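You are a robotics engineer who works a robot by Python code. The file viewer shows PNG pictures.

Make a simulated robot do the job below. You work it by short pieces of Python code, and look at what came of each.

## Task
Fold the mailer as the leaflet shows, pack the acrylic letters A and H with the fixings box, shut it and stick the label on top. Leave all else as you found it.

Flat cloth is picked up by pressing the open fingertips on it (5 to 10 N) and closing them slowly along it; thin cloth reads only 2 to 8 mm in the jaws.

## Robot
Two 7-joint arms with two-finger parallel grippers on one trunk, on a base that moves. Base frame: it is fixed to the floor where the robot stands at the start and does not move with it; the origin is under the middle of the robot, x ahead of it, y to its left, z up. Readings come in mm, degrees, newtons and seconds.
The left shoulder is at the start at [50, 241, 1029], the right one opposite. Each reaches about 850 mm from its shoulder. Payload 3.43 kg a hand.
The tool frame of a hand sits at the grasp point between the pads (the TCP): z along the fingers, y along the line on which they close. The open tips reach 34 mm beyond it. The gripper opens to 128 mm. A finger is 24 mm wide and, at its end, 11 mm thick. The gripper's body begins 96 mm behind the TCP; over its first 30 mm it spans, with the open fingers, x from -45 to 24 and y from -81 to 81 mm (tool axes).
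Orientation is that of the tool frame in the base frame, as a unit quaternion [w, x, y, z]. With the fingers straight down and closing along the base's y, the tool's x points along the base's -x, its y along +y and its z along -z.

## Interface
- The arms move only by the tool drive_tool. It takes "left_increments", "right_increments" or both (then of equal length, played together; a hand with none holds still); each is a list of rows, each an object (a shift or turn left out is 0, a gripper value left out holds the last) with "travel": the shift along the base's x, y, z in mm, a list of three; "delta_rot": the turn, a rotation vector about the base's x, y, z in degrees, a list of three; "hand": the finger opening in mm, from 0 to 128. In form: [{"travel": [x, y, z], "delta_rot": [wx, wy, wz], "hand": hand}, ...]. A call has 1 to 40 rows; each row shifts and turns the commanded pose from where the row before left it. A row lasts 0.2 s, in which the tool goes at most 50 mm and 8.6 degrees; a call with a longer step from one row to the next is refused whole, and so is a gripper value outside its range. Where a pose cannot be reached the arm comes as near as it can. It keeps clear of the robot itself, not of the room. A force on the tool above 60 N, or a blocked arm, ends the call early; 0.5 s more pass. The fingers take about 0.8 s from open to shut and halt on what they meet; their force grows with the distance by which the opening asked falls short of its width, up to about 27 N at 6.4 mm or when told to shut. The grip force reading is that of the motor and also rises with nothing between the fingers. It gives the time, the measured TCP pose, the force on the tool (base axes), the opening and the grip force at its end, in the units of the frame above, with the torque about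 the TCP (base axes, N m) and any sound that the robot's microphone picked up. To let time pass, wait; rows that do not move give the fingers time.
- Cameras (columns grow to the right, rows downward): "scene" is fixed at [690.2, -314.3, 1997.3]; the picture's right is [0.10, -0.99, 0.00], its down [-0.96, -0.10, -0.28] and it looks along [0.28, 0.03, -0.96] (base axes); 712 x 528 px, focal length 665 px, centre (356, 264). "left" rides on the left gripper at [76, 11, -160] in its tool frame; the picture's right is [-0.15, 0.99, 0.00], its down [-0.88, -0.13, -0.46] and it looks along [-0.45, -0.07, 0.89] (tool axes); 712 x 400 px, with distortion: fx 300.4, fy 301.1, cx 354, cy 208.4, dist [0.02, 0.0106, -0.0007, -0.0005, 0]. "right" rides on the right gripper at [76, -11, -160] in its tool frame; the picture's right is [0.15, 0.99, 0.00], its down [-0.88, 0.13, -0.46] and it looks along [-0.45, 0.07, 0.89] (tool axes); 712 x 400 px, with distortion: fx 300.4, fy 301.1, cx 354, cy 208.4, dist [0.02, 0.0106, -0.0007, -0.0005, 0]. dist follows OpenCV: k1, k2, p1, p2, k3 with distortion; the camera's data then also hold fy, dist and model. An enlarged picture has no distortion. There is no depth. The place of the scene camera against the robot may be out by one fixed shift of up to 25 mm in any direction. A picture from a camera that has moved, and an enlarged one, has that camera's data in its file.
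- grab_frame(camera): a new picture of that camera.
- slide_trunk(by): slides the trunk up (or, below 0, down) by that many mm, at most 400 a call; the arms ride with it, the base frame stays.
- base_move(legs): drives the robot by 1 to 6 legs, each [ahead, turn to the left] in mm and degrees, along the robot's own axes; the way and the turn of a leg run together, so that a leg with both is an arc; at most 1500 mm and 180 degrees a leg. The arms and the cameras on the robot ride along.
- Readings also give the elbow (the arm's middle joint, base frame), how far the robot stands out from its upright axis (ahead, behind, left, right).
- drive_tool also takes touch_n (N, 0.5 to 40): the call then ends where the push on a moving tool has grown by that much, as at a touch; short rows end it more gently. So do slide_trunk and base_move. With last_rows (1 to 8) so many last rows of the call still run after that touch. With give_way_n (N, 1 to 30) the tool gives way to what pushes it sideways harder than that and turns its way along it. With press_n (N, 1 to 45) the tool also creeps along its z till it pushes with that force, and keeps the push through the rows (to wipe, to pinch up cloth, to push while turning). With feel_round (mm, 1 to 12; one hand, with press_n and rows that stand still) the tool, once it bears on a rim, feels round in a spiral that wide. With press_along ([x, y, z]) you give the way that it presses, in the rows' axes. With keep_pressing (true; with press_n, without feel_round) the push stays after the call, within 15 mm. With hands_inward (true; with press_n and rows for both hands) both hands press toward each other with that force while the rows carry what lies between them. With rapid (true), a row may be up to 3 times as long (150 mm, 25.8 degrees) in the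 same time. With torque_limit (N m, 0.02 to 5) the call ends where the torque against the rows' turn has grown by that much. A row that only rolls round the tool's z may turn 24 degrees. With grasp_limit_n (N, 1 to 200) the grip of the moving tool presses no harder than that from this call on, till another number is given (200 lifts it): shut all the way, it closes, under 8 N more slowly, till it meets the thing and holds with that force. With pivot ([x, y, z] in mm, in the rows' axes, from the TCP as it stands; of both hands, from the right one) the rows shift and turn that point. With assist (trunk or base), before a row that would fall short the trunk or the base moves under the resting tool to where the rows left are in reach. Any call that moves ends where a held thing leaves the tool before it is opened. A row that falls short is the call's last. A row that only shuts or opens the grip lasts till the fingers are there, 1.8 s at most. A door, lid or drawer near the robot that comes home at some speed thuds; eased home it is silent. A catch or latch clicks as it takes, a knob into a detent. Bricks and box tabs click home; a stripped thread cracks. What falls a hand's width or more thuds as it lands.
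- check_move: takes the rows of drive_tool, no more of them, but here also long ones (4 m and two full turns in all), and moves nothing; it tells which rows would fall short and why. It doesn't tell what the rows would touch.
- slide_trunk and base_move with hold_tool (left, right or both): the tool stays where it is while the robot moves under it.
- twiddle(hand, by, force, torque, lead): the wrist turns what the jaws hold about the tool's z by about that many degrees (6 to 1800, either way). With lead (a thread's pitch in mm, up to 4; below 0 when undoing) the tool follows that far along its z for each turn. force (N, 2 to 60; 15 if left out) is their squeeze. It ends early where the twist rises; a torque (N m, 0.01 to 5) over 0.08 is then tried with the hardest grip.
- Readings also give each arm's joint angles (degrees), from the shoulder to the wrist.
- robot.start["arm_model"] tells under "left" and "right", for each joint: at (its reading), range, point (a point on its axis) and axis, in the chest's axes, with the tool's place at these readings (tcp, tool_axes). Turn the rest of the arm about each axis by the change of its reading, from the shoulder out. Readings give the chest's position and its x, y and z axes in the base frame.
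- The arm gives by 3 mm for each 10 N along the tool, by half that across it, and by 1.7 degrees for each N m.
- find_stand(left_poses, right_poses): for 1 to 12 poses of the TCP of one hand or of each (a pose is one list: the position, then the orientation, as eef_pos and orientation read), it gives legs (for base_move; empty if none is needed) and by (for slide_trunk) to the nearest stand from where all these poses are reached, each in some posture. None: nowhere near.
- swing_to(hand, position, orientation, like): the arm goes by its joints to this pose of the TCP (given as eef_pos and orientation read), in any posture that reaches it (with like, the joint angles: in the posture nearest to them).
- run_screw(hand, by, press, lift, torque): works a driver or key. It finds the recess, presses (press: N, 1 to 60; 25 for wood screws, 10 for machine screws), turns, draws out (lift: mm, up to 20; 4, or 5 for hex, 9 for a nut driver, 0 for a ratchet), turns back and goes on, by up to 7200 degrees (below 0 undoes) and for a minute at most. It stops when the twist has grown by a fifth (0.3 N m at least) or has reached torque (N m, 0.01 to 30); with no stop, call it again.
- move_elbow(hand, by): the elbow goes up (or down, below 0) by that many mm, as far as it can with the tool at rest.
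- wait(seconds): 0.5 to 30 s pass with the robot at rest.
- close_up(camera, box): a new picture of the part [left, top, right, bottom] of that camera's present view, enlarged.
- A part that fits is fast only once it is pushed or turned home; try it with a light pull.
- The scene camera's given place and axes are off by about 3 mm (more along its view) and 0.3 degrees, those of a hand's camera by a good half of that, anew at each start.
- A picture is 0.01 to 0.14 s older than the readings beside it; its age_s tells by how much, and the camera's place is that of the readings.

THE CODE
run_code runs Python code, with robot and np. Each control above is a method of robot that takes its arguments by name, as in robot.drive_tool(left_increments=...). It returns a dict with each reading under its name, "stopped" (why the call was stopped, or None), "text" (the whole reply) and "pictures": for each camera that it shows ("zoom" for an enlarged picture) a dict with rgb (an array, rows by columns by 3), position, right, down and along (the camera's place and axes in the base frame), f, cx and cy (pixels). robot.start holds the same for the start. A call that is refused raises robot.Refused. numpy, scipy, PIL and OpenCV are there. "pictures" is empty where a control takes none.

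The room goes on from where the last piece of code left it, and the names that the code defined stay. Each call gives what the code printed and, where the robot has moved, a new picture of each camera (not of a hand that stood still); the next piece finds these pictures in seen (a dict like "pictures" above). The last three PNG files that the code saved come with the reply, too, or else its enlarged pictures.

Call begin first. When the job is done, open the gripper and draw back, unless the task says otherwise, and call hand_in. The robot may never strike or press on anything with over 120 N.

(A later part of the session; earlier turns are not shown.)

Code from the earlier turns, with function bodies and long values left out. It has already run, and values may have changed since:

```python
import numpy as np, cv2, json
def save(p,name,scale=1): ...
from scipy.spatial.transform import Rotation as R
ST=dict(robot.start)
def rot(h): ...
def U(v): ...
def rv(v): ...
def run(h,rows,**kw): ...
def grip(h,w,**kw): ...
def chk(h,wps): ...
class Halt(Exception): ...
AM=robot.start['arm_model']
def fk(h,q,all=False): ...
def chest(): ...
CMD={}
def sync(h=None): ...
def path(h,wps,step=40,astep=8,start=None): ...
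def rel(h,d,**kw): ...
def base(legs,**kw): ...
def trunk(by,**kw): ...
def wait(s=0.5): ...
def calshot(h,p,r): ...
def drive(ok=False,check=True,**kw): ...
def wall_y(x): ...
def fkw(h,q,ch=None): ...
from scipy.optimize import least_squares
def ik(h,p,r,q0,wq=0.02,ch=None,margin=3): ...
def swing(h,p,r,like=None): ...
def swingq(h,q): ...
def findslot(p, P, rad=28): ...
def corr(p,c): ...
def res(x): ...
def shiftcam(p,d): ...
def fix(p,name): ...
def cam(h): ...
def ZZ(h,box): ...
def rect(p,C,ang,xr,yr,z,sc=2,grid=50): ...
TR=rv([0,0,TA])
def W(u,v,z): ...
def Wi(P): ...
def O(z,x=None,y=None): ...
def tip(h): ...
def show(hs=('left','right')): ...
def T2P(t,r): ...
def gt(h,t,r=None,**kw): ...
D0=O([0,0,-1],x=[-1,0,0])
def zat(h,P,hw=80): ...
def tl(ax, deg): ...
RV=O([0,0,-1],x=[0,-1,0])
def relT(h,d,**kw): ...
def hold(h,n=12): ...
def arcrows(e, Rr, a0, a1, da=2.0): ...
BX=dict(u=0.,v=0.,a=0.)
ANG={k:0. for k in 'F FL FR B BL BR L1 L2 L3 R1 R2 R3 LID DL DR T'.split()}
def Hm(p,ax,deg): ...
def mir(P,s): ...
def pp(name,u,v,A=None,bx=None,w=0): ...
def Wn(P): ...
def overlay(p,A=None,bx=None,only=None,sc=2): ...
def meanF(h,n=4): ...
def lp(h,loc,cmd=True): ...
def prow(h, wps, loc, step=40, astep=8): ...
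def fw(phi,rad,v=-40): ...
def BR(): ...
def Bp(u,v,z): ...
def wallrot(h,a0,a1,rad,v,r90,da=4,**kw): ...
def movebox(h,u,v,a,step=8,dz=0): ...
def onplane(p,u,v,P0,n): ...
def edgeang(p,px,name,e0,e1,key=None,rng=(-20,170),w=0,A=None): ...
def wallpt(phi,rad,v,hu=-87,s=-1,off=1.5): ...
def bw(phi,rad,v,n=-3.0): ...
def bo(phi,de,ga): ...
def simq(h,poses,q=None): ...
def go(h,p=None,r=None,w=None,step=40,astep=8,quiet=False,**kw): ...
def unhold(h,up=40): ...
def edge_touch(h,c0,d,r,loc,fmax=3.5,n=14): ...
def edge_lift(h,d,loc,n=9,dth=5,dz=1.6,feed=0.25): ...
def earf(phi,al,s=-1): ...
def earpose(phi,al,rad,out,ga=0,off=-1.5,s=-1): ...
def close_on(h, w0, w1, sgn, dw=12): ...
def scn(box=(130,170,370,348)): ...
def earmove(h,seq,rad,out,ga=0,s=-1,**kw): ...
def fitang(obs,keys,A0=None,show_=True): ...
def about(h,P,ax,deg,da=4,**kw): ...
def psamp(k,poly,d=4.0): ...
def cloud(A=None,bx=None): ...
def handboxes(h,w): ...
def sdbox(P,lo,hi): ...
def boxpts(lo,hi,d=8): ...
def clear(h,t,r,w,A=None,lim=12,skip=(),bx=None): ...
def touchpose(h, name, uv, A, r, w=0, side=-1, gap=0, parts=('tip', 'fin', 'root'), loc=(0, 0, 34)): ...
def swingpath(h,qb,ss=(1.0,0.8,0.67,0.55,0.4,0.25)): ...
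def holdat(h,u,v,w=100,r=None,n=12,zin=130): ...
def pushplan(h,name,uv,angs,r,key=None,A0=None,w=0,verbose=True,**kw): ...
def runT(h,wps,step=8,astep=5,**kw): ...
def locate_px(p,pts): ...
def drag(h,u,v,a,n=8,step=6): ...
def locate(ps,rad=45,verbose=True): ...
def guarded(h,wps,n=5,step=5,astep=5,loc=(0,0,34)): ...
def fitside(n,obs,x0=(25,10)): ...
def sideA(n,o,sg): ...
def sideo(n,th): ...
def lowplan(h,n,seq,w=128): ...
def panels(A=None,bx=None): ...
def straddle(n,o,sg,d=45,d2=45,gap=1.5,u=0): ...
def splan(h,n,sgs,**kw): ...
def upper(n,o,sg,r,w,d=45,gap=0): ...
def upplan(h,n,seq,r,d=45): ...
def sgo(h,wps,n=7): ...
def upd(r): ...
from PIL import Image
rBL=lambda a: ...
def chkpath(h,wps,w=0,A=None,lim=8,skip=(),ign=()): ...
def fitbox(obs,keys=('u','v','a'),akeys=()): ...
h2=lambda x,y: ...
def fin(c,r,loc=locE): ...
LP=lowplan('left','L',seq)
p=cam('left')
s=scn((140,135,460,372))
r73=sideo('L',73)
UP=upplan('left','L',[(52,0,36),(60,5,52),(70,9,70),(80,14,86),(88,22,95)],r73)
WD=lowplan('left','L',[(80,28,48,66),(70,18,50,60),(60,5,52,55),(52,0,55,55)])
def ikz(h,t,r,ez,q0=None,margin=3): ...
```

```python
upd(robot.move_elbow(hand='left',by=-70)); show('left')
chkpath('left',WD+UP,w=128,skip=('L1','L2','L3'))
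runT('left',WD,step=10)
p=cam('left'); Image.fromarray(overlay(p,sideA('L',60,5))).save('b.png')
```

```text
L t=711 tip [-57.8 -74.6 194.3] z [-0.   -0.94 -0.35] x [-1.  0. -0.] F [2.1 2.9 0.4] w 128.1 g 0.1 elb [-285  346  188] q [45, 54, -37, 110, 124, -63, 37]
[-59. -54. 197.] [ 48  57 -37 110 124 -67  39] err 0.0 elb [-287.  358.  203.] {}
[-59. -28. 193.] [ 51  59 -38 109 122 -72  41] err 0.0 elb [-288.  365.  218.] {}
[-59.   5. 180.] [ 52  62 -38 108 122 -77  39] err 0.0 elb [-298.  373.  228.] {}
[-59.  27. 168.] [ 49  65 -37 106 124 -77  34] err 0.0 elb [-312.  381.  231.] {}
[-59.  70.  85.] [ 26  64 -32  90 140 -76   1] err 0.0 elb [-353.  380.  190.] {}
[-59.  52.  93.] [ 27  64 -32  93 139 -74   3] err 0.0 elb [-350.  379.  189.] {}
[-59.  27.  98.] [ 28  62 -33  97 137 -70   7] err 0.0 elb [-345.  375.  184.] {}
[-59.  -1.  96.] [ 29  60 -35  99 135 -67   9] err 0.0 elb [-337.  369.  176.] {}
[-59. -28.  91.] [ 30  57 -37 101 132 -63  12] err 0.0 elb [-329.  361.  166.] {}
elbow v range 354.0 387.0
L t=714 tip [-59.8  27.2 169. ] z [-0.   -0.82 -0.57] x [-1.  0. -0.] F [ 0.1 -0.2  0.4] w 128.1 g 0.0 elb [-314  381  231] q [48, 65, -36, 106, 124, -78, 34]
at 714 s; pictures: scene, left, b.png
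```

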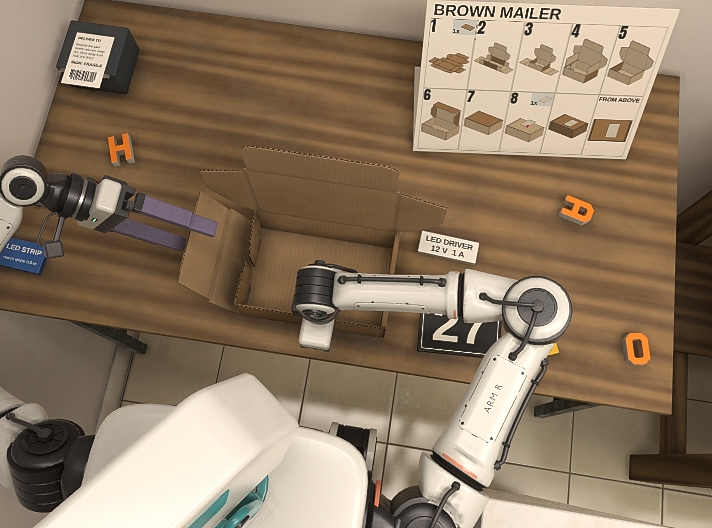

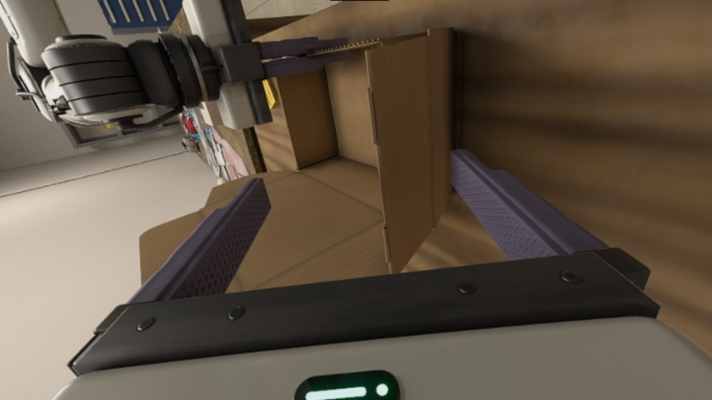

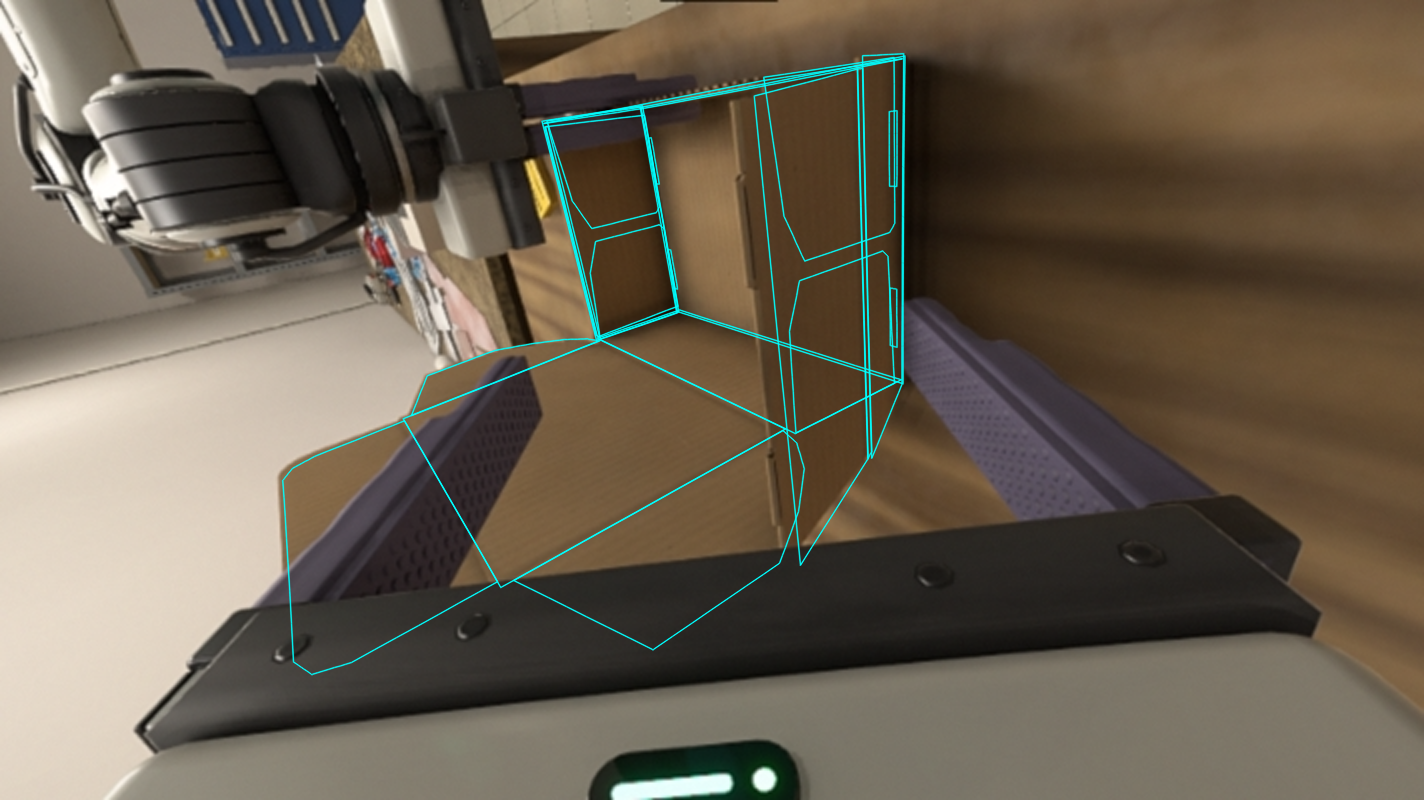

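```python
fitside('L',[(p,h2(730,99),'L3',-81,315),(p,h2(868,458),'L1',88,222)],x0=(60,10))
r62=sideo('L',60)
wp=[(Bp(0,222,160),r62,128),(Bp(0,236,125),r62,70),(Bp(0,232,95),sideo('L',68),40)]
UP=upplan('left','L',[(56,6,40),(62,10,54),(70,13,70),(80,17,86),(88,24,95)],r73)
chkpath('left',wp+UP[:1],w=128,lim=10)
SP=splan('left','L',[32,44,56,68,80,92,104,116,128,140,150,158,166])
```

```text
outer 60.9 sigma 7.8 [ 0.   0.1  0.1 -0.4]
56 6 [-58.6  58.   94. ] []
62 10 [-58.6  42.6  97.6] []
70 13 [-58.7  22.7  98.6] []
80 17 [-58.7  -3.6  96.1] []
88 24 [-58.8 -29.3  90.1] []
[-59.  59. 160.] [ 42  68 -33 101 131 -78  24] err 0.0 elb [-335.  389.  229.] {}
[-59.  73. 125.] [ 37  69 -33  99 131 -77  17] err 0.0 elb [-345.  391.  224.] {'L3/tip-': 2.3}
[-59.  69.  95.] [ 29  66 -32  94 136 -75   6] err 0.0 elb [-351.  385.  202.] {}
[-59.  58.  94.] [ 26  64 -31  92 139 -75   3] err 0.0 elb [-352.  379.  189.] {}
elbow v range 379.0 391.0
32 [-58.8 -40.2  86.8] w 94.8 th 73.1 ['FL/tip+ 4.8']
44 [-58.8 -44.3  84. ] w 92.1 th 67.1 ['FL/tip+ 4.8']
56 [-58.8 -47.8  80.3] w 88.6 th 61.1 ['FL/tip+ 4.8']
68 [-58.8 -50.4  76. ] w 84.1 th 55.2 ['FL/tip+ 4.8']
80 [-58.8 -52.2  71.3] w 78.8 th 49.2 ['FL/tip+ 4.8']
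92 [-58.8 -52.9  66.4] w 72.8 th 43.2 ['FL/tip+ 4.8']
104 [-58.8 -52.7  61.4] w 66.0 th 37.2 ['FL/tip+ 4.8']
116 [-58.8 -51.4  56.7] w 58.5 th 31.2 ['FL/tip+ 4.8']
128 [-58.8 -49.2  52.3] w 50.5 th 25.3 ['FL/tip+ 4.8']
140 [-58.8 -46.2  48.4] w 42.0 th 19.3 ['FL/tip+ 4.8']
150 [-58.8 -43.2  45.8] w 34.6 th 14.4 ['FL/tip+ 4.8']
158 [-58.8 -40.5  44.1] w 28.6 th 10.4 ['FL/tip+ 4.8']
166 [-58.8 -37.5  42.8] w 22.4 th 6.5 ['FL/tip+ 4.8']
at 714 s; pictures: none, as the robot has not moved
```

```python
upd(robot.move_elbow(hand='left',by=-20))
runT('left',[(Bp(0,222,160),r62),(Bp(0,238,140),r62)],step=10)
grip('left',90)
runT('left',[(Bp(0,238,118),r62)],step=10)
grip('left',40)
guarded('left',[(Bp(0,232,95),sideo('L',68)),UP[0][:2]],n=4)
sgo('left',UP[1:],n=7)
p=cam('left'); Image.fromarray(overlay(p,sideA('L',88,24))).save('b.png')
```

```text
L t=716 tip [-58.3  74.6 141.2] z [ 0.   -0.87 -0.5 ] x [-1. -0. -0.] F [ 0.4 -0.3 -0.6] w 128.1 g 0.1 elb [-342  384  205] q [34, 66, -24, 99, 128, -82, 22]
L t=717 tip [-58.9  74.7 141.8] z [-0.   -0.87 -0.5 ] x [-1.    0.01 -0.  ] F [-0.5  0.4 -0.3] w 90.0 g 0.0 elb [-340  383  205] q [34, 66, -24, 99, 128, -82, 22]
L t=718 tip [-61.1  72.7 119.3] z [-0.   -0.87 -0.5 ] x [-1.    0.01 -0.  ] F [ 0.1  1.2 -0.2] w 90.0 g 0.1 elb [-345  384  198] q [32, 65, -24, 98, 127, -81, 19]
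L t=720 tip [-60.5  72.7 119.1] z [-0.   -0.87 -0.5 ] x [-1.    0.01 -0.  ] F [0.1 0.  0.7] w 39.3 g 0.1 elb [-345  383  198] q [31, 65, -24, 98, 127, -81, 19]
L t=722 tip [-58.7  57.2  95. ] z [-0.01 -0.96 -0.29] x [-1.    0.01 -0.  ] F [ 0.5  0.7 -0.4] w 39.3 g 0.2 elb [-352  370  166] q [23, 61, -24, 93, 135, -78, 7]
L t=726 tip [-59.4 -29.9  92.2] z [-0.   -0.96 -0.29] x [-1.  0. -0.] F [1.6 1.  0.6] w 94.5 g 0.2 elb [-329  345  140] q [26, 54, -29, 102, 127, -67, 16]
at 726 s; pictures: scene, left, b.png
```

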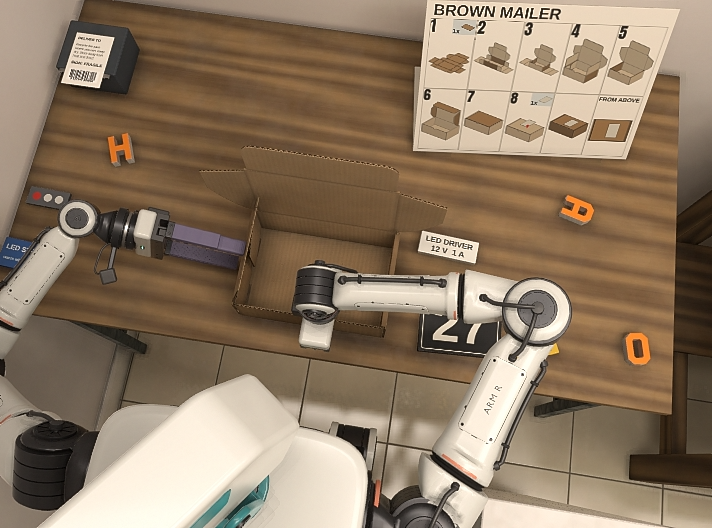

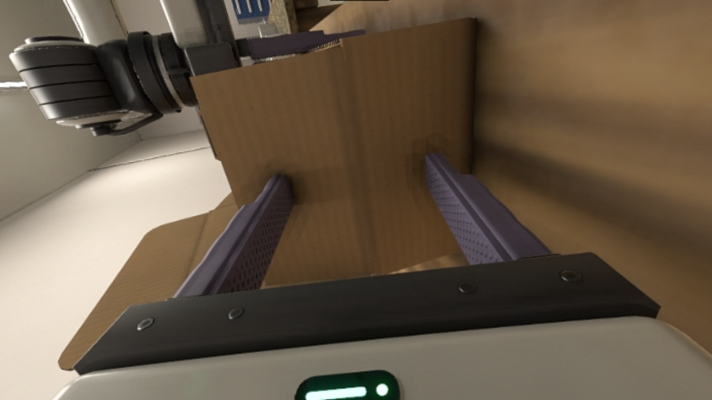

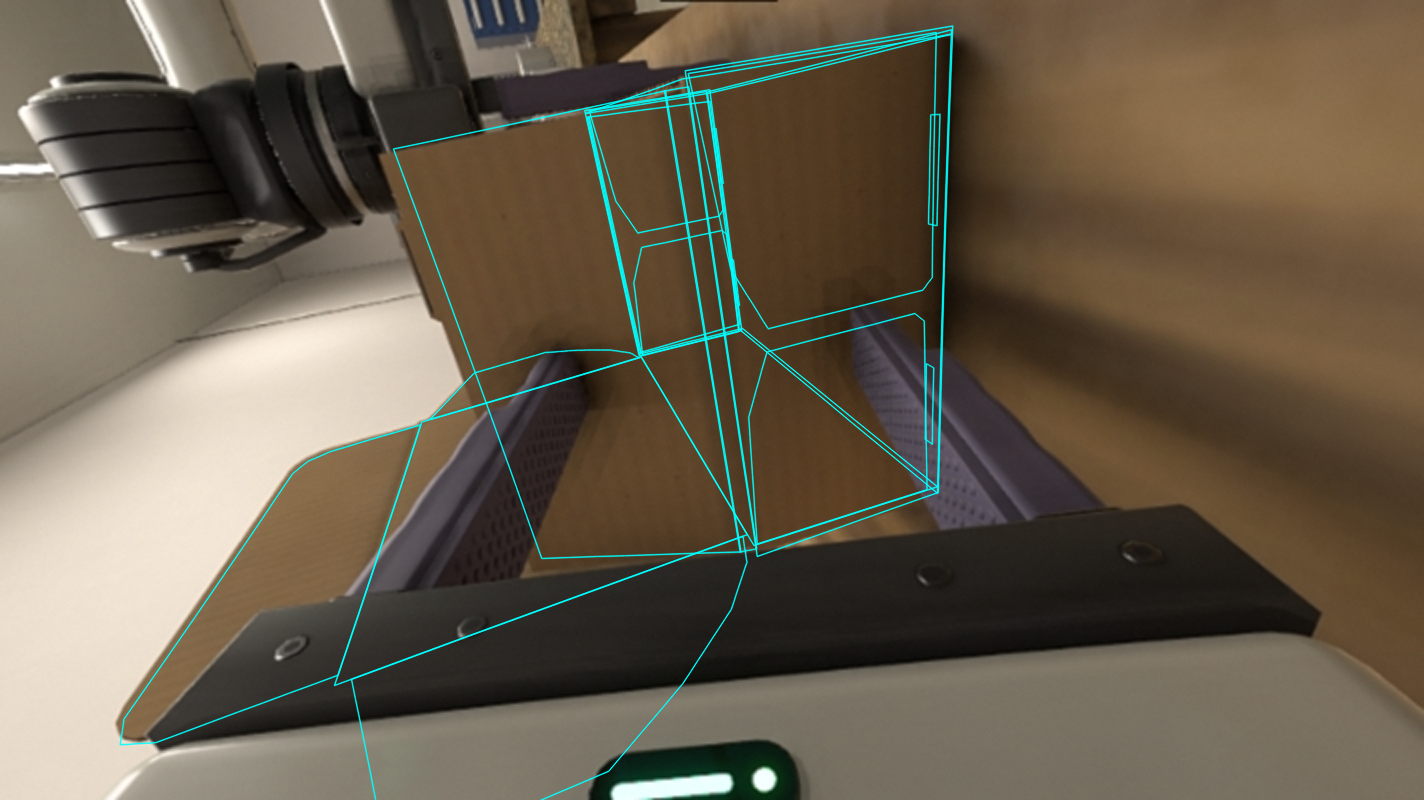

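```python
upd(robot.move_elbow(hand='left',by=60)); show('left')
sgo('left',SP[:4],n=8); print(meanF('left'))
sgo('left',SP[4:7],n=8); print(meanF('left')); show('right')
p=cam('left'); Image.fromarray(overlay(p,sideA('L',90,104))).save('b.png')
```

```text
L t=727 tip [-60.  -29.6  92.4] z [-0.   -0.96 -0.28] x [-1.  0.  0.] F [-0.5  0.6 -0.2] w 94.4 g 0.1 elb [-320  374  196] q [40, 63, -52, 102, 141, -58, 6]
L t=729 tip [-60.1 -51.3  78.4] z [-0.   -0.83 -0.56] x [-1.  0.  0.] F [0.3 0.2 1.4] w 84.2 g 0.2 elb [-290  364  219] q [56, 61, -62, 109, 120, -57, 31]
[1.  1.7 2.4]
L t=731 tip [-59.3 -52.4  63.3] z [ 0.   -0.61 -0.79] x [-1. -0.  0.] F [-0.1 -0.4  2.1] w 65.9 g 1.4 elb [-247  343  240] q [68, 54, -69, 112, 102, -67, 52]
[ 0.2 -1.5  2.4]
R t=732 tip [-145.2 -192.1   20.3] z [ 0.  0. -1.] x [-0. -1. -0.] F [-0.1 -0.9  6.8] w 2.5 g 26.9 elb [-147 -485  347] q [99, 24, -102, 119, 93, -79, 4]
at 732 s; pictures: scene, left, b.png
```

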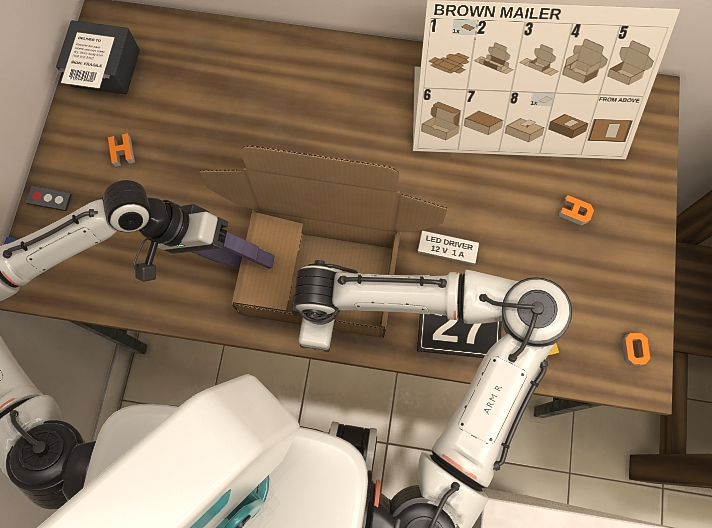

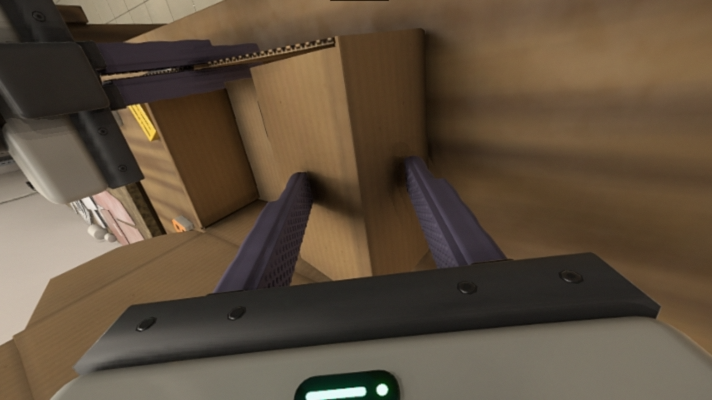

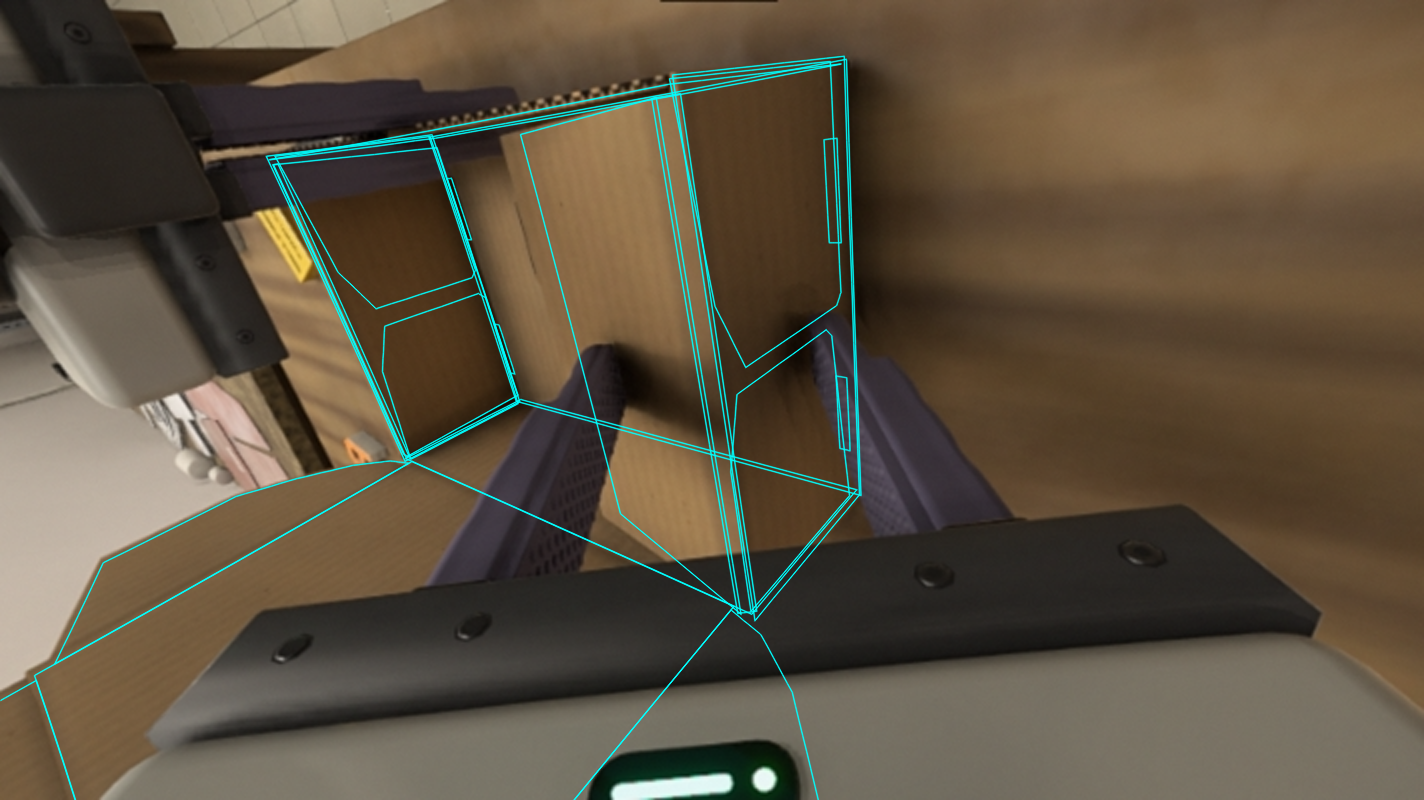

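```python
sgo('left',SP[7:10],n=8); print(meanF('left'))
sgo('left',SP[10:],n=10); print(meanF('left')); show()
p=cam('left'); Image.fromarray(overlay(p,sideA('L',90,166))).save('b.png')
```

```text
L t=734 tip [-59.9 -49.5  50.1] z [ 0.   -0.34 -0.94] x [-1.  0. -0.] F [-0.3 -2.1  2.3] w 42.3 g 1.6 elb [-200  306  261] q [78, 44, -76, 111, 92, -80, 65]
[ 0.3 -1.9  2.9]
L t=736 tip [-58.1 -40.1  44.3] z [-0.   -0.12 -0.99] x [-1.  0.  0.] F [-0.2 -4.7  4.5] w 23.3 g 2.4 elb [-171  271  277] q [82, 36, -80, 108, 88, -90, 71]
[-1.5 -3.   4.3]
L t=737 tip [-58.1 -40.1  44.3] z [-0.   -0.12 -0.99] x [-1.  0.  0.] F [-1.5 -3.   4.3] w 23.3 g 2.1 elb [-171  271  277] q [82, 36, -80, 108, 88, -90, 71]
R t=737 tip [-146.3 -191.2   20.3] z [ 0.  0. -1.] x [ 0. -1. -0.] F [-0.1  1.2  5.6] w 2.5 g 27.2 elb [-146 -486  349] q [99, 24, -102, 119, 93, -78, 4]
at 737 s; pictures: scene, left, b.png
```

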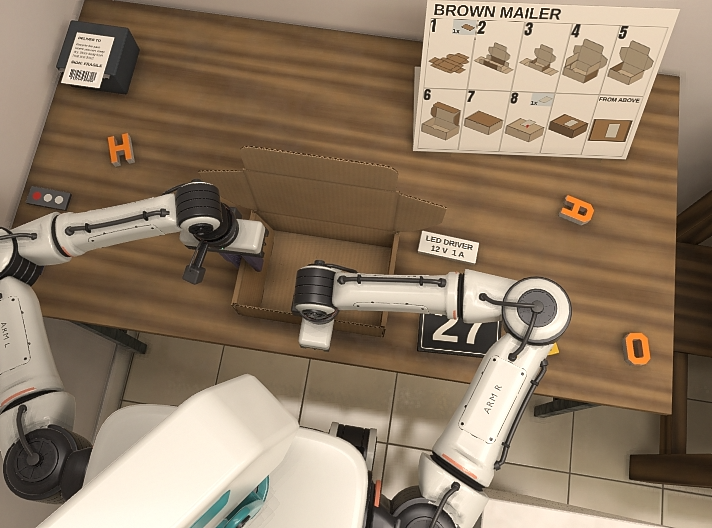

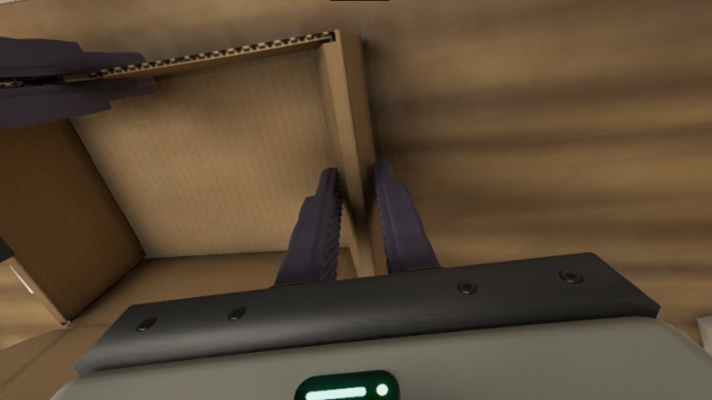

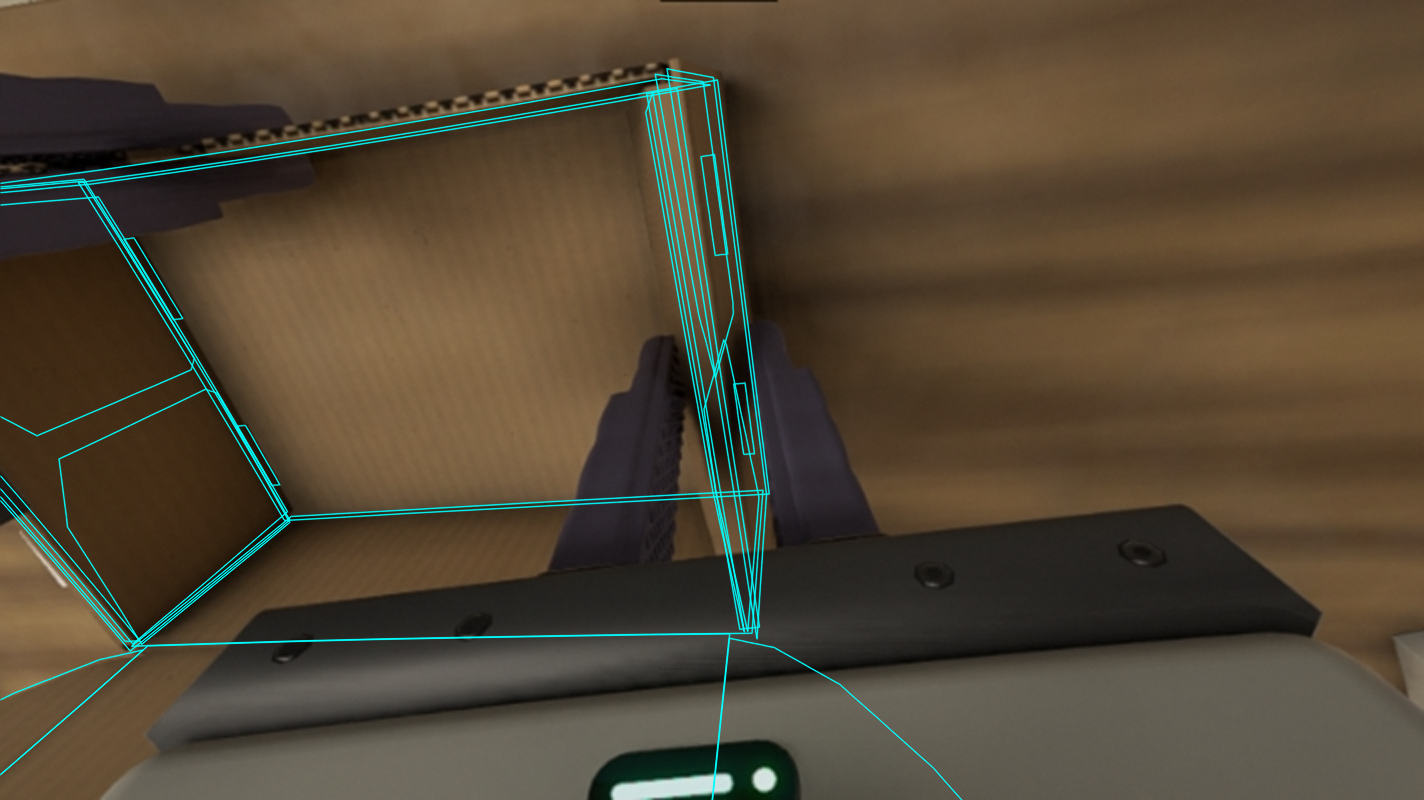

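```python
y=CMD['left'][1].as_matrix()[:,1]
run('left',[dict(travel=(y*2.0).tolist(),hand=17.0),{},{}]); print(ST['left_gripper_width'],ST['left_finger_force'],meanF('left'))
run('left',[dict(hand=0.0)]); print(ST['left_gripper_width'],ST['left_finger_force'],meanF('left')); show()
z=zat('left',W(*Bp(-45,122,20)),hw=90); save(z,'a.png')
```

```text
20.7 13.4 [-1.4 -4.4  4.9]
19.9 26.0 [-0.9 -4.9  4.4]
L t=741 tip [-59.7 -36.8  44.9] z [-0.   -0.13 -0.99] x [-1.  0.  0.] F [-0.9 -4.9  4.4] w 19.9 g 26.0 elb [-175  270  279] q [82, 36, -80, 108, 88, -90, 71]
R t=741 tip [-145.  -189.6   19.8] z [ 0.  0. -1.] x [ 0. -1. -0.] F [1.2 2.8 5.8] w 2.5 g 27.2 elb [-146 -484  349] q [99, 24, -102, 119, 93, -78, 4]
at 741 s; pictures: scene, left, a.png
```

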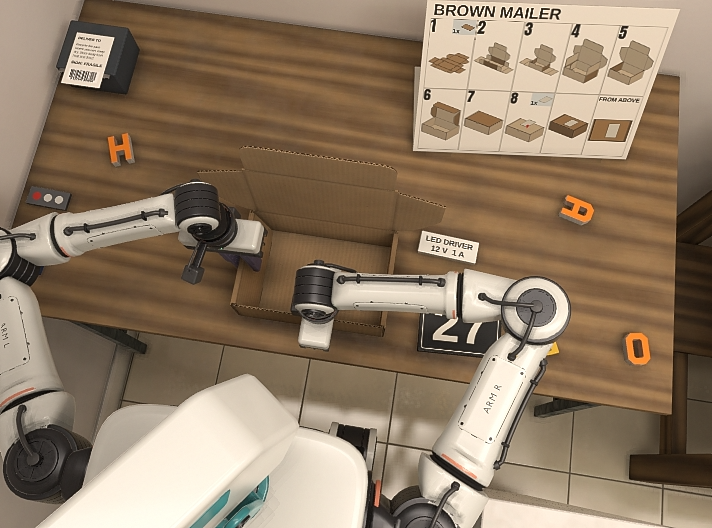

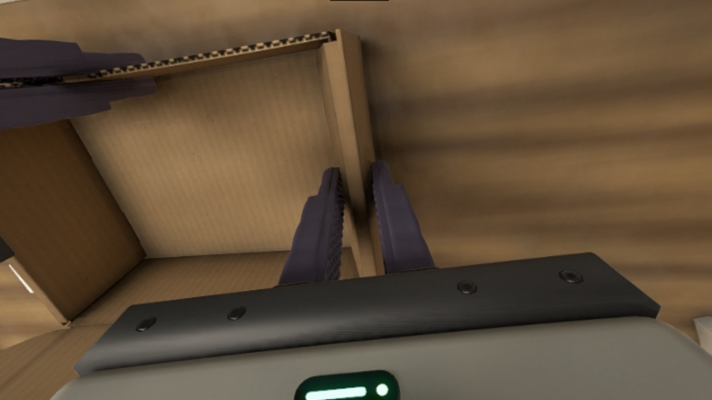

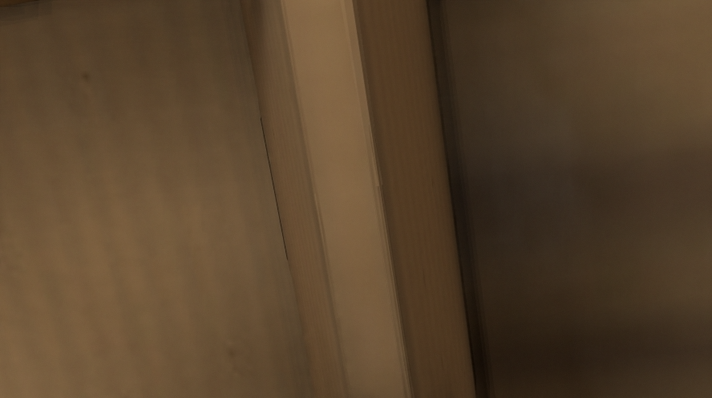

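```python
relT('left',[0,-1.0,1.2],quiet=True); print(ST['left_gripper_width'],meanF('left'))
for i in range(4):
    P=lp('left',[0,ST['left_gripper_width']/2,33])
    about('left',P,[-1,0,0],2.0); print(i,ST['left_gripper_width'],meanF('left'),ST['left_gripper_width'])
    if ST['left_gripper_width']<13.5: break
z=zat('left',W(*Bp(-45,122,20)),hw=90); save(z,'a.png')
```

```text
19.9 [-0.2 -2.3  2.7]
L t=743 tip [-59.7 -37.   45.5] z [ 0.   -0.15 -0.99] x [-1. -0. -0.] F [-0.1 -0.1  2.9] w 18.4 g 20.6 elb [-178  279  276] q [82, 38, -79, 109, 89, -89, 71]
  torque [0.03, -0.04, 0.06]
0 18.4 [0.4 0.3 2.7] 18.4
L t=744 tip [-60.2 -37.3  45.7] z [-0.   -0.18 -0.98] x [-1. -0.  0.] F [0.9 2.7 2.6] w 16.9 g 27.1 elb [-182  287  273] q [81, 39, -78, 110, 89, -88, 70]
  torque [-0.04, -0.01, 0.01]
1 16.9 [-0.2  2.9  2.7] 16.9
L t=746 tip [-60.1 -37.3  45.8] z [ 0.   -0.2  -0.98] x [-1. -0. -0.] F [-0.2 -2.3  4.5] w 16.6 g 27.0 elb [-183  289  270] q [81, 40, -78, 110, 89, -87, 69]
  torque [0.73, -0.07, 0.06]
2 16.6 [-0.2 -0.7  3.7] 16.6
L t=747 tip [-59.8 -36.2  46.9] z [ 0.   -0.22 -0.98] x [-1. -0. -0.] F [-0.5 -3.9  3.5] w 17.4 g 27.4 elb [-186  291  271] q [80, 41, -78, 110, 90, -86, 68]
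  torque [1.13, 0.04, 0.25]
3 17.4 [-1.2 -3.4  3.9] 17.4
at 748 s; pictures: scene, left, a.png
```

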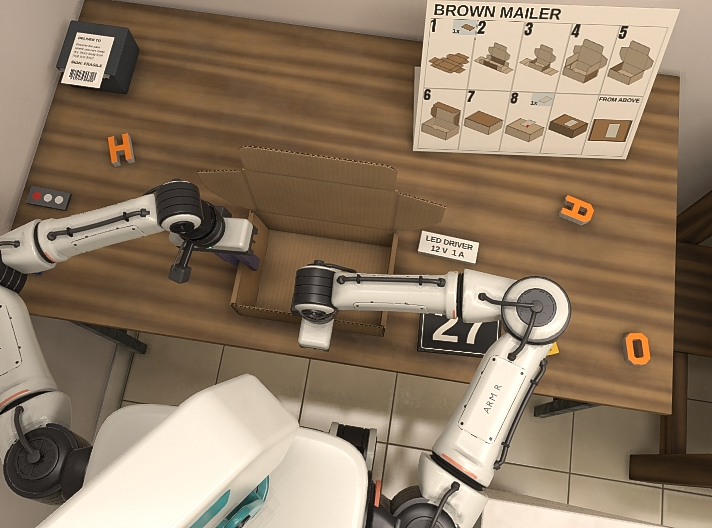

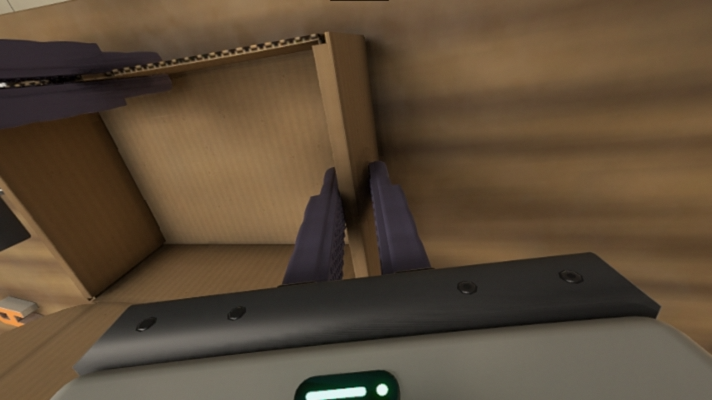

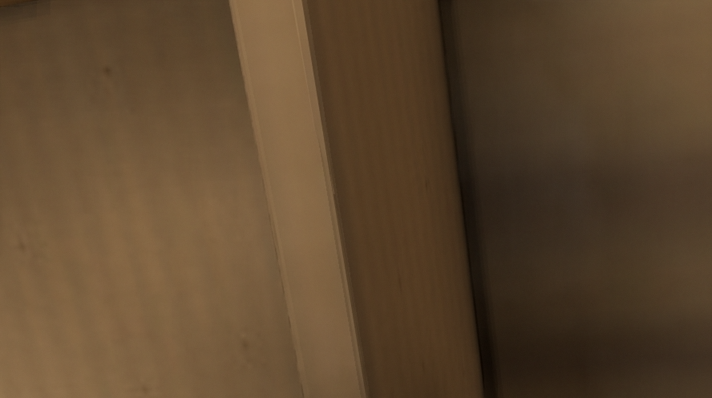

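```python
sync('left'); grip('left',25)
guarded('left',[(Bp(0,126.5,45),sideo('L',3))],n=8,astep=3)
guarded('left',[(Bp(0,126.0,14),sideo('L',2))],n=6,step=4)
print(meanF('left'))
y=CMD['left'][1].as_matrix()[:,1]
run('left',[dict(travel=(y*1.5).tolist(),hand=14.0),{},{}]); print(ST['left_gripper_width'],ST['left_finger_force'],meanF('left'))
run('left',[dict(hand=0.0)]); print(ST['left_gripper_width'],ST['left_finger_force'],meanF('left')); show()
```

```text
L t=749 tip [-60.1 -36.   47.4] z [ 0.   -0.21 -0.98] x [-1.   -0.01 -0.  ] F [ 0.8  0.5 -0.1] w 24.7 g 0.1 elb [-190  290  269] q [80, 41, -78, 110, 89, -86, 69]
L t=750 tip [-57.8 -37.9  44.6] z [-0.   -0.09 -1.  ] x [-1.  0.  0.] F [ 0.2 -0.7  0.7] w 24.7 g 0.5 elb [-170  264  279] q [83, 35, -80, 107, 88, -92, 72]
L t=753 tip [-57.8 -40.   13.4] z [-0.01 -0.08 -1.  ] x [-1.    0.01  0.01] F [ 0.3 -3.3  1.9] w 25.2 g 1.4 elb [-168  260  262] q [80, 34, -82, 107, 84, -90, 72]
[-0.4 -3.   2.5]
17.1 12.6 [-0.3 -0.   5.1]
12.8 23.6 [0.  3.4 3.9]
L t=758 tip [-57.6 -35.4  13.8] z [-0.01 -0.06 -1.  ] x [-1.    0.    0.01] F [0.  3.4 3.9] w 12.7 g 23.2 elb [-167  260  264] q [80, 34, -83, 106, 84, -91, 72]
R t=758 tip [-145.2 -191.2   20.3] z [ 0.01  0.   -1.  ] x [ 0. -1. -0.] F [-0.7  1.   6.2] w 2.5 g 27.5 elb [-143 -484  350] q [99, 24, -102, 119, 93, -78, 4]
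at 758 s; pictures: scene, left
```

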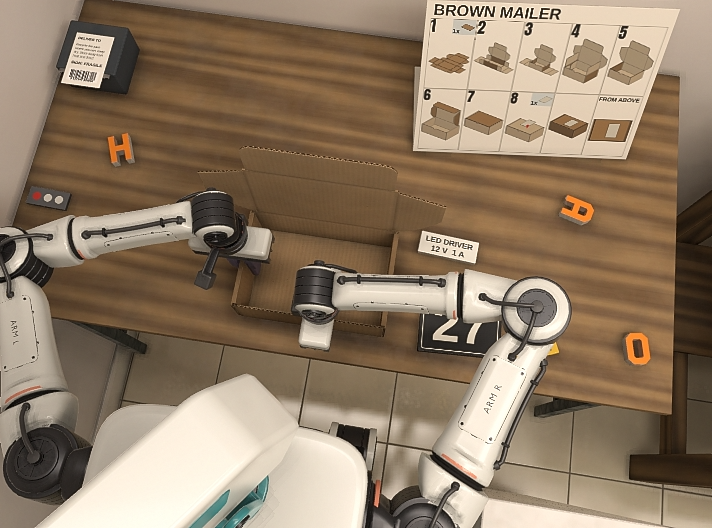

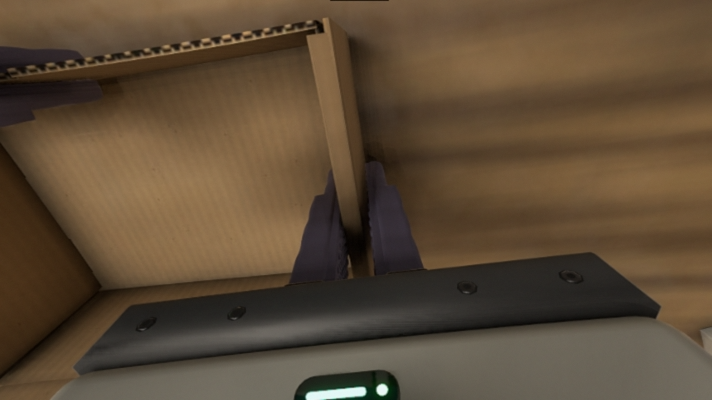

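```python
for i in range(3):
    zt=(TR.inv()*rot('left')).as_matrix()[:,2]; th=np.degrees(-zt[1])
    if abs(th)<0.4: break
    P=lp('left',[0,ST['left_gripper_width']/2,33])
    about('left',P,[1,0,0],float(np.clip(th,-2,2))); print(i,th,meanF('left'),ST['left_gripper_width'])
show()
```

```text
L t=758 tip [-57.6 -34.5  13.6] z [-0.   -0.03 -1.  ] x [-1.  0.  0.] F [-0.   3.6  5.7] w 10.9 g 18.6 elb [-164  252  269] q [81, 32, -83, 106, 83, -92, 73]
  torque [0.3, 0.13, 0.19]
0 3.219390690861086 [-0.2  4.9  5.9] 10.4
L t=760 tip [-58.3 -35.8  13.4] z [-0.   -0.01 -1.  ] x [-1. -0.  0.] F [1.3 5.8 5.5] w 10.2 g 17.0 elb [-160  247  269] q [81, 32, -84, 106, 83, -93, 74]
  torque [0.07, 0.2, -0.02]
1 1.3770044293736492 [1.5 4.2 6. ] 9.0
L t=761 tip [-58.  -34.4  13.6] z [-0. -0. -1.] x [-1.  0.  0.] F [1.5 4.2 6. ] w 9.0 g 24.0 elb [-160  247  270] q [81, 31, -84, 106, 83, -93, 74]
R t=761 tip [-145.5 -191.7   20.3] z [ 0.01  0.   -1.  ] x [ 0. -1. -0.] F [-0.8 -1.6  5.8] w 2.5 g 27.3 elb [-143 -484  350] q [99, 24, -102, 119, 93, -78, 4]
at 761 s; pictures: scene, left
```

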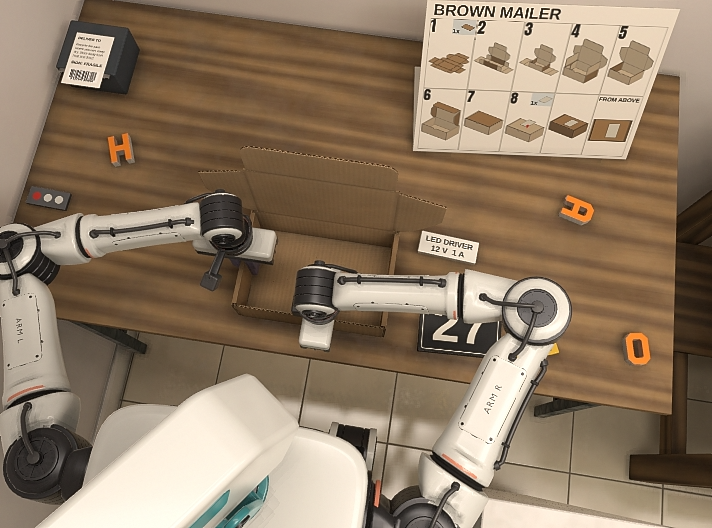

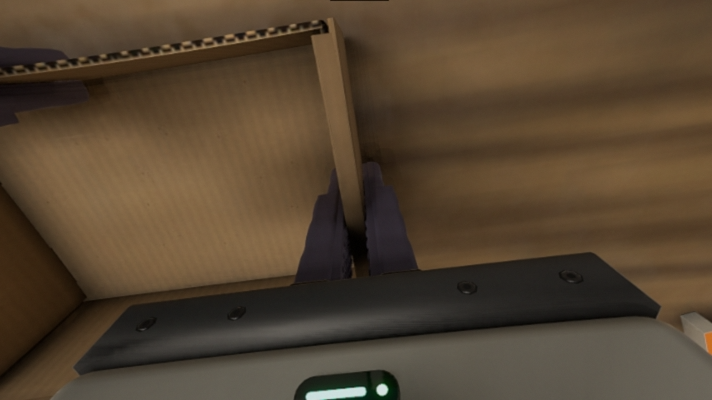

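```python
relT('left',[0,0.8,0],quiet=True); print(meanF('left'),ST['left_gripper_width'])
for i in range(7):
    relT('left',[0,0,-1.8],quiet=True); F=meanF('left',3); print(i,Wi(tip('left')),F,ST['left_gripper_width'])
    if F[2]>27: break
show()
```

```text
[-0.1  1.6  2.6] 8.8
0 [-58.  -34.4  13.6] [2.  2.2 7.3] 8.8
1 [-58.  -34.4  13.6] [-0.9  4.  10.9] 8.8
2 [-58.  -34.5  13.6] [-0.9  3.5 13.6] 8.8
3 [-56.6 -33.7  12.7] [-2.6  5.6 19.8] 8.8
4 [-56.6 -33.7  12.3] [-2.2  5.4 19.8] 8.9
  ** SOUND: heard: click, click
  >> heard: click, click
5 [-56.9 -32.7  12.6] [-2.8  5.5 23.7] 8.9
6 [-56.6 -32.8  12.1] [-3.4  6.2 27.3] 8.7
L t=770 tip [-56.6 -32.8  12.1] z [ 0.01 -0.   -1.  ] x [-1.    0.   -0.01] F [-3.4  6.2 27.3] w 8.7 g 24.1 elb [-160  248  264] q [81, 31, -84, 106, 82, -93, 74]
R t=770 tip [-144.7 -191.5   21. ] z [ 0.01  0.   -1.  ] x [ 0. -1. -0.] F [-0.4 -0.9  5.5] w 2.5 g 26.3 elb [-145 -484  351] q [99, 24, -102, 119, 93, -78, 4]
at 770 s; pictures: scene
```

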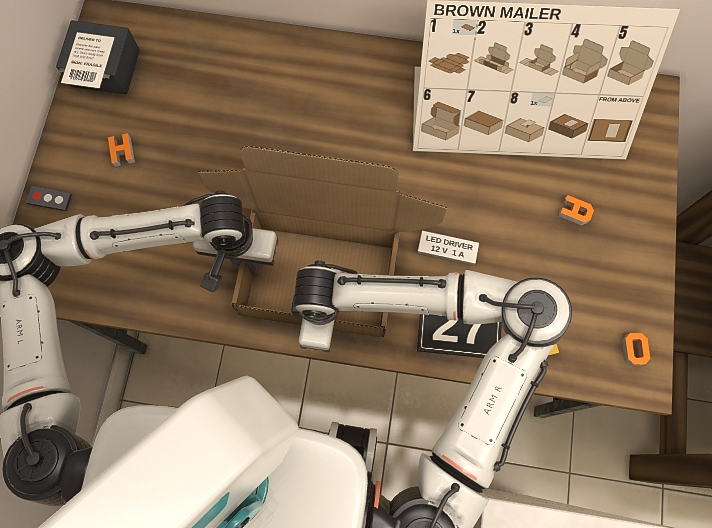

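```python
relT('left',[0,0,6.5],step=3,quiet=True); print(meanF('left'))
grip('left',30); sync('left')
gt('left',Bp(0,130.5,108),BR()*D0,step=15)
grip('left',0)
ANG.update(L1=90,L2=90,L3=90,BL=90,FL=90)
relT('left',[0,0,-24],step=2,touch_n=3,quiet=True); print('ridge',Wi(tip('left')),meanF('left'))
for i in range(8):
    relT('left',[0,0,-1.8],quiet=True); F=meanF('left',3); print(i,Wi(tip('left')),F)
    if F[2]>31: break
unhold('left',45)
```

```text
[-2.3  5.4 13.8]
L t=774 tip [-57.  -32.6  12.6] z [ 0.01 -0.   -1.  ] x [-1.    0.   -0.01] F [ 0.8 -0.6 -0.1] w 30.0 g 0.0 elb [-159  248  263] q [81, 32, -84, 106, 82, -93, 74]
  resync left [0.8 1.3 7. ]
L t=776 tip [-59.8 -34.7 101. ] z [-0.01 -0.01 -1.  ] x [-1.    0.    0.01] F [-0.5  0.3  0.5] w 30.0 g 0.0 elb [-155  244  303] q [88, 31, -77, 105, 93, -102, 75]
L t=776 tip [-60.6 -35.2  99.6] z [-0.01 -0.01 -1.  ] x [-1.    0.01  0.01] F [0.3 1.  0.6] w 0.0 g 21.6 elb [-155  244  303] q [88, 31, -77, 105, 92, -102, 74]
  >> stopped in row 8 (left hand): the force on the tool changed by as much as was asked; the commanded pose now lies on the row's line, as far along as the tool got
ridge [-58.3 -37.1  91.1] [0.2 0.9 0.9]
0 [-58.4 -37.3  90.8] [-0.3  0.5  3.9]
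1 [-58.4 -37.5  90.6] [-1.   0.8  5.5]
2 [-58.8 -36.5  89.2] [-0.5  0.4 10.3]
3 [-58.9 -36.6  89. ] [-0.1  1.  14.1]
4 [-58.8 -36.8  88.8] [-2.2  0.1 17.1]
5 [-57.8 -35.8  88.7] [ 0.4  0.5 19.6]
6 [-57.8 -35.9  88.6] [ 0.5  0.3 21.2]
7 [-57.8 -36.   88.3] [-1.8  1.9 24.8]
  resync left [ 2.1  0.7 13. ]
L t=790 tip [-60.  -36.7 120.3] z [-0.01 -0.01 -1.  ] x [-1.    0.01  0.01] F [0.7 0.4 0.1] w 0.0 g 20.6 elb [-155  246  327] q [92, 30, -78, 104, 95, -102, 74]
at 789 s; pictures: scene, left
```

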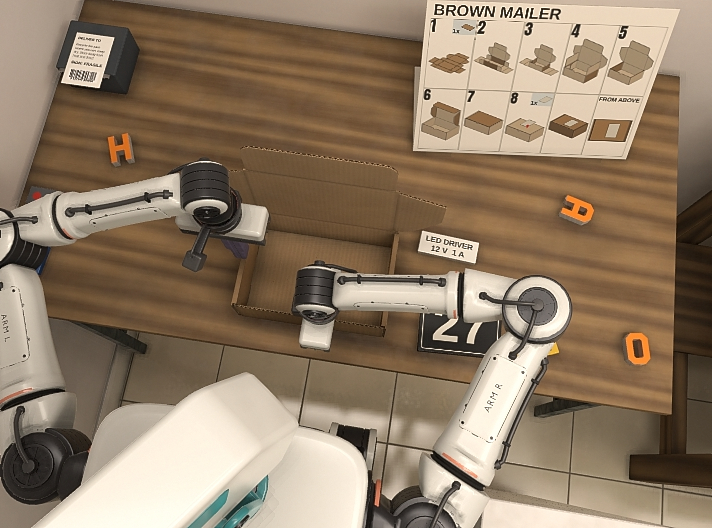

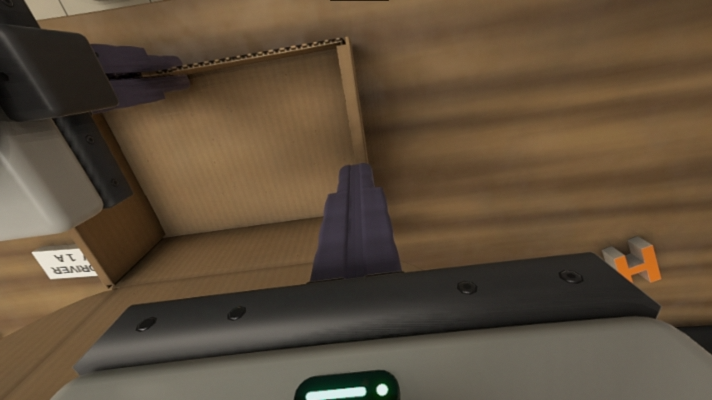

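```python
gt('left',Bp(-10,290,160),BR()*D0)
relT('right',[0,0,1.5],quiet=True); grip('right',30); sync('right')
gt('right',Bp(-88,-30,125),BR()*RV,step=20)
rI=BR()*tl('u',50)*RV
wp=[(Bp(-12,-60,125),BR()*tl('u',15)*RV,100),(Bp(-8,15,100),rI,100),(Bp(-5,70,65),BR()*tl('u',55)*RV,100)]
chkpath('right',wp,w=100)
```

```text
L t=791 tip [-67.3 126.6 160.1] z [-0. -0. -1.] x [-1.   -0.01  0.  ] F [-0.3 -0.2  0.2] w 0.0 g 20.8 elb [-242  350  333] q [98, 56, -76, 109, 101, -108, 56]
R t=792 tip [-145.2 -191.9   22.3] z [ 0.01  0.   -1.  ] x [ 0. -1. -0.] F [-0.1 -0.  -0.6] w 29.9 g 0.2 elb [-146 -485  349] q [100, 24, -102, 120, 93, -79, 4]
R t=794 tip [-145.4 -193.   124.2] z [ 0.  0. -1.] x [-0. -1. -0.] F [-0.6  0.5 -0.3] w 29.9 g 0.1 elb [-161 -495  401] q [109, 26, -92, 117, 108, -88, 1]
[ -71. -223.  125.] [102  41 -89 111 106 -81 -20] err 0.0 elb [-191. -567.  358.] {}
[ -67. -148.  100.] [ 79  51 -83 113 112 -49 -39] err 0.0 elb [-228. -609.  270.] {}
[-64. -93.  65.] [ 73  44 -86 110 108 -39 -40] err 0.0 elb [-205. -579.  239.] {'BR/cam': 7.6, 'R1/cam': 0.3, 'R2/cam': 0.7, 'R3/cam': 6.1}
elbow v range -609.0 -512.0
at 794 s; pictures: scene, right, left
```

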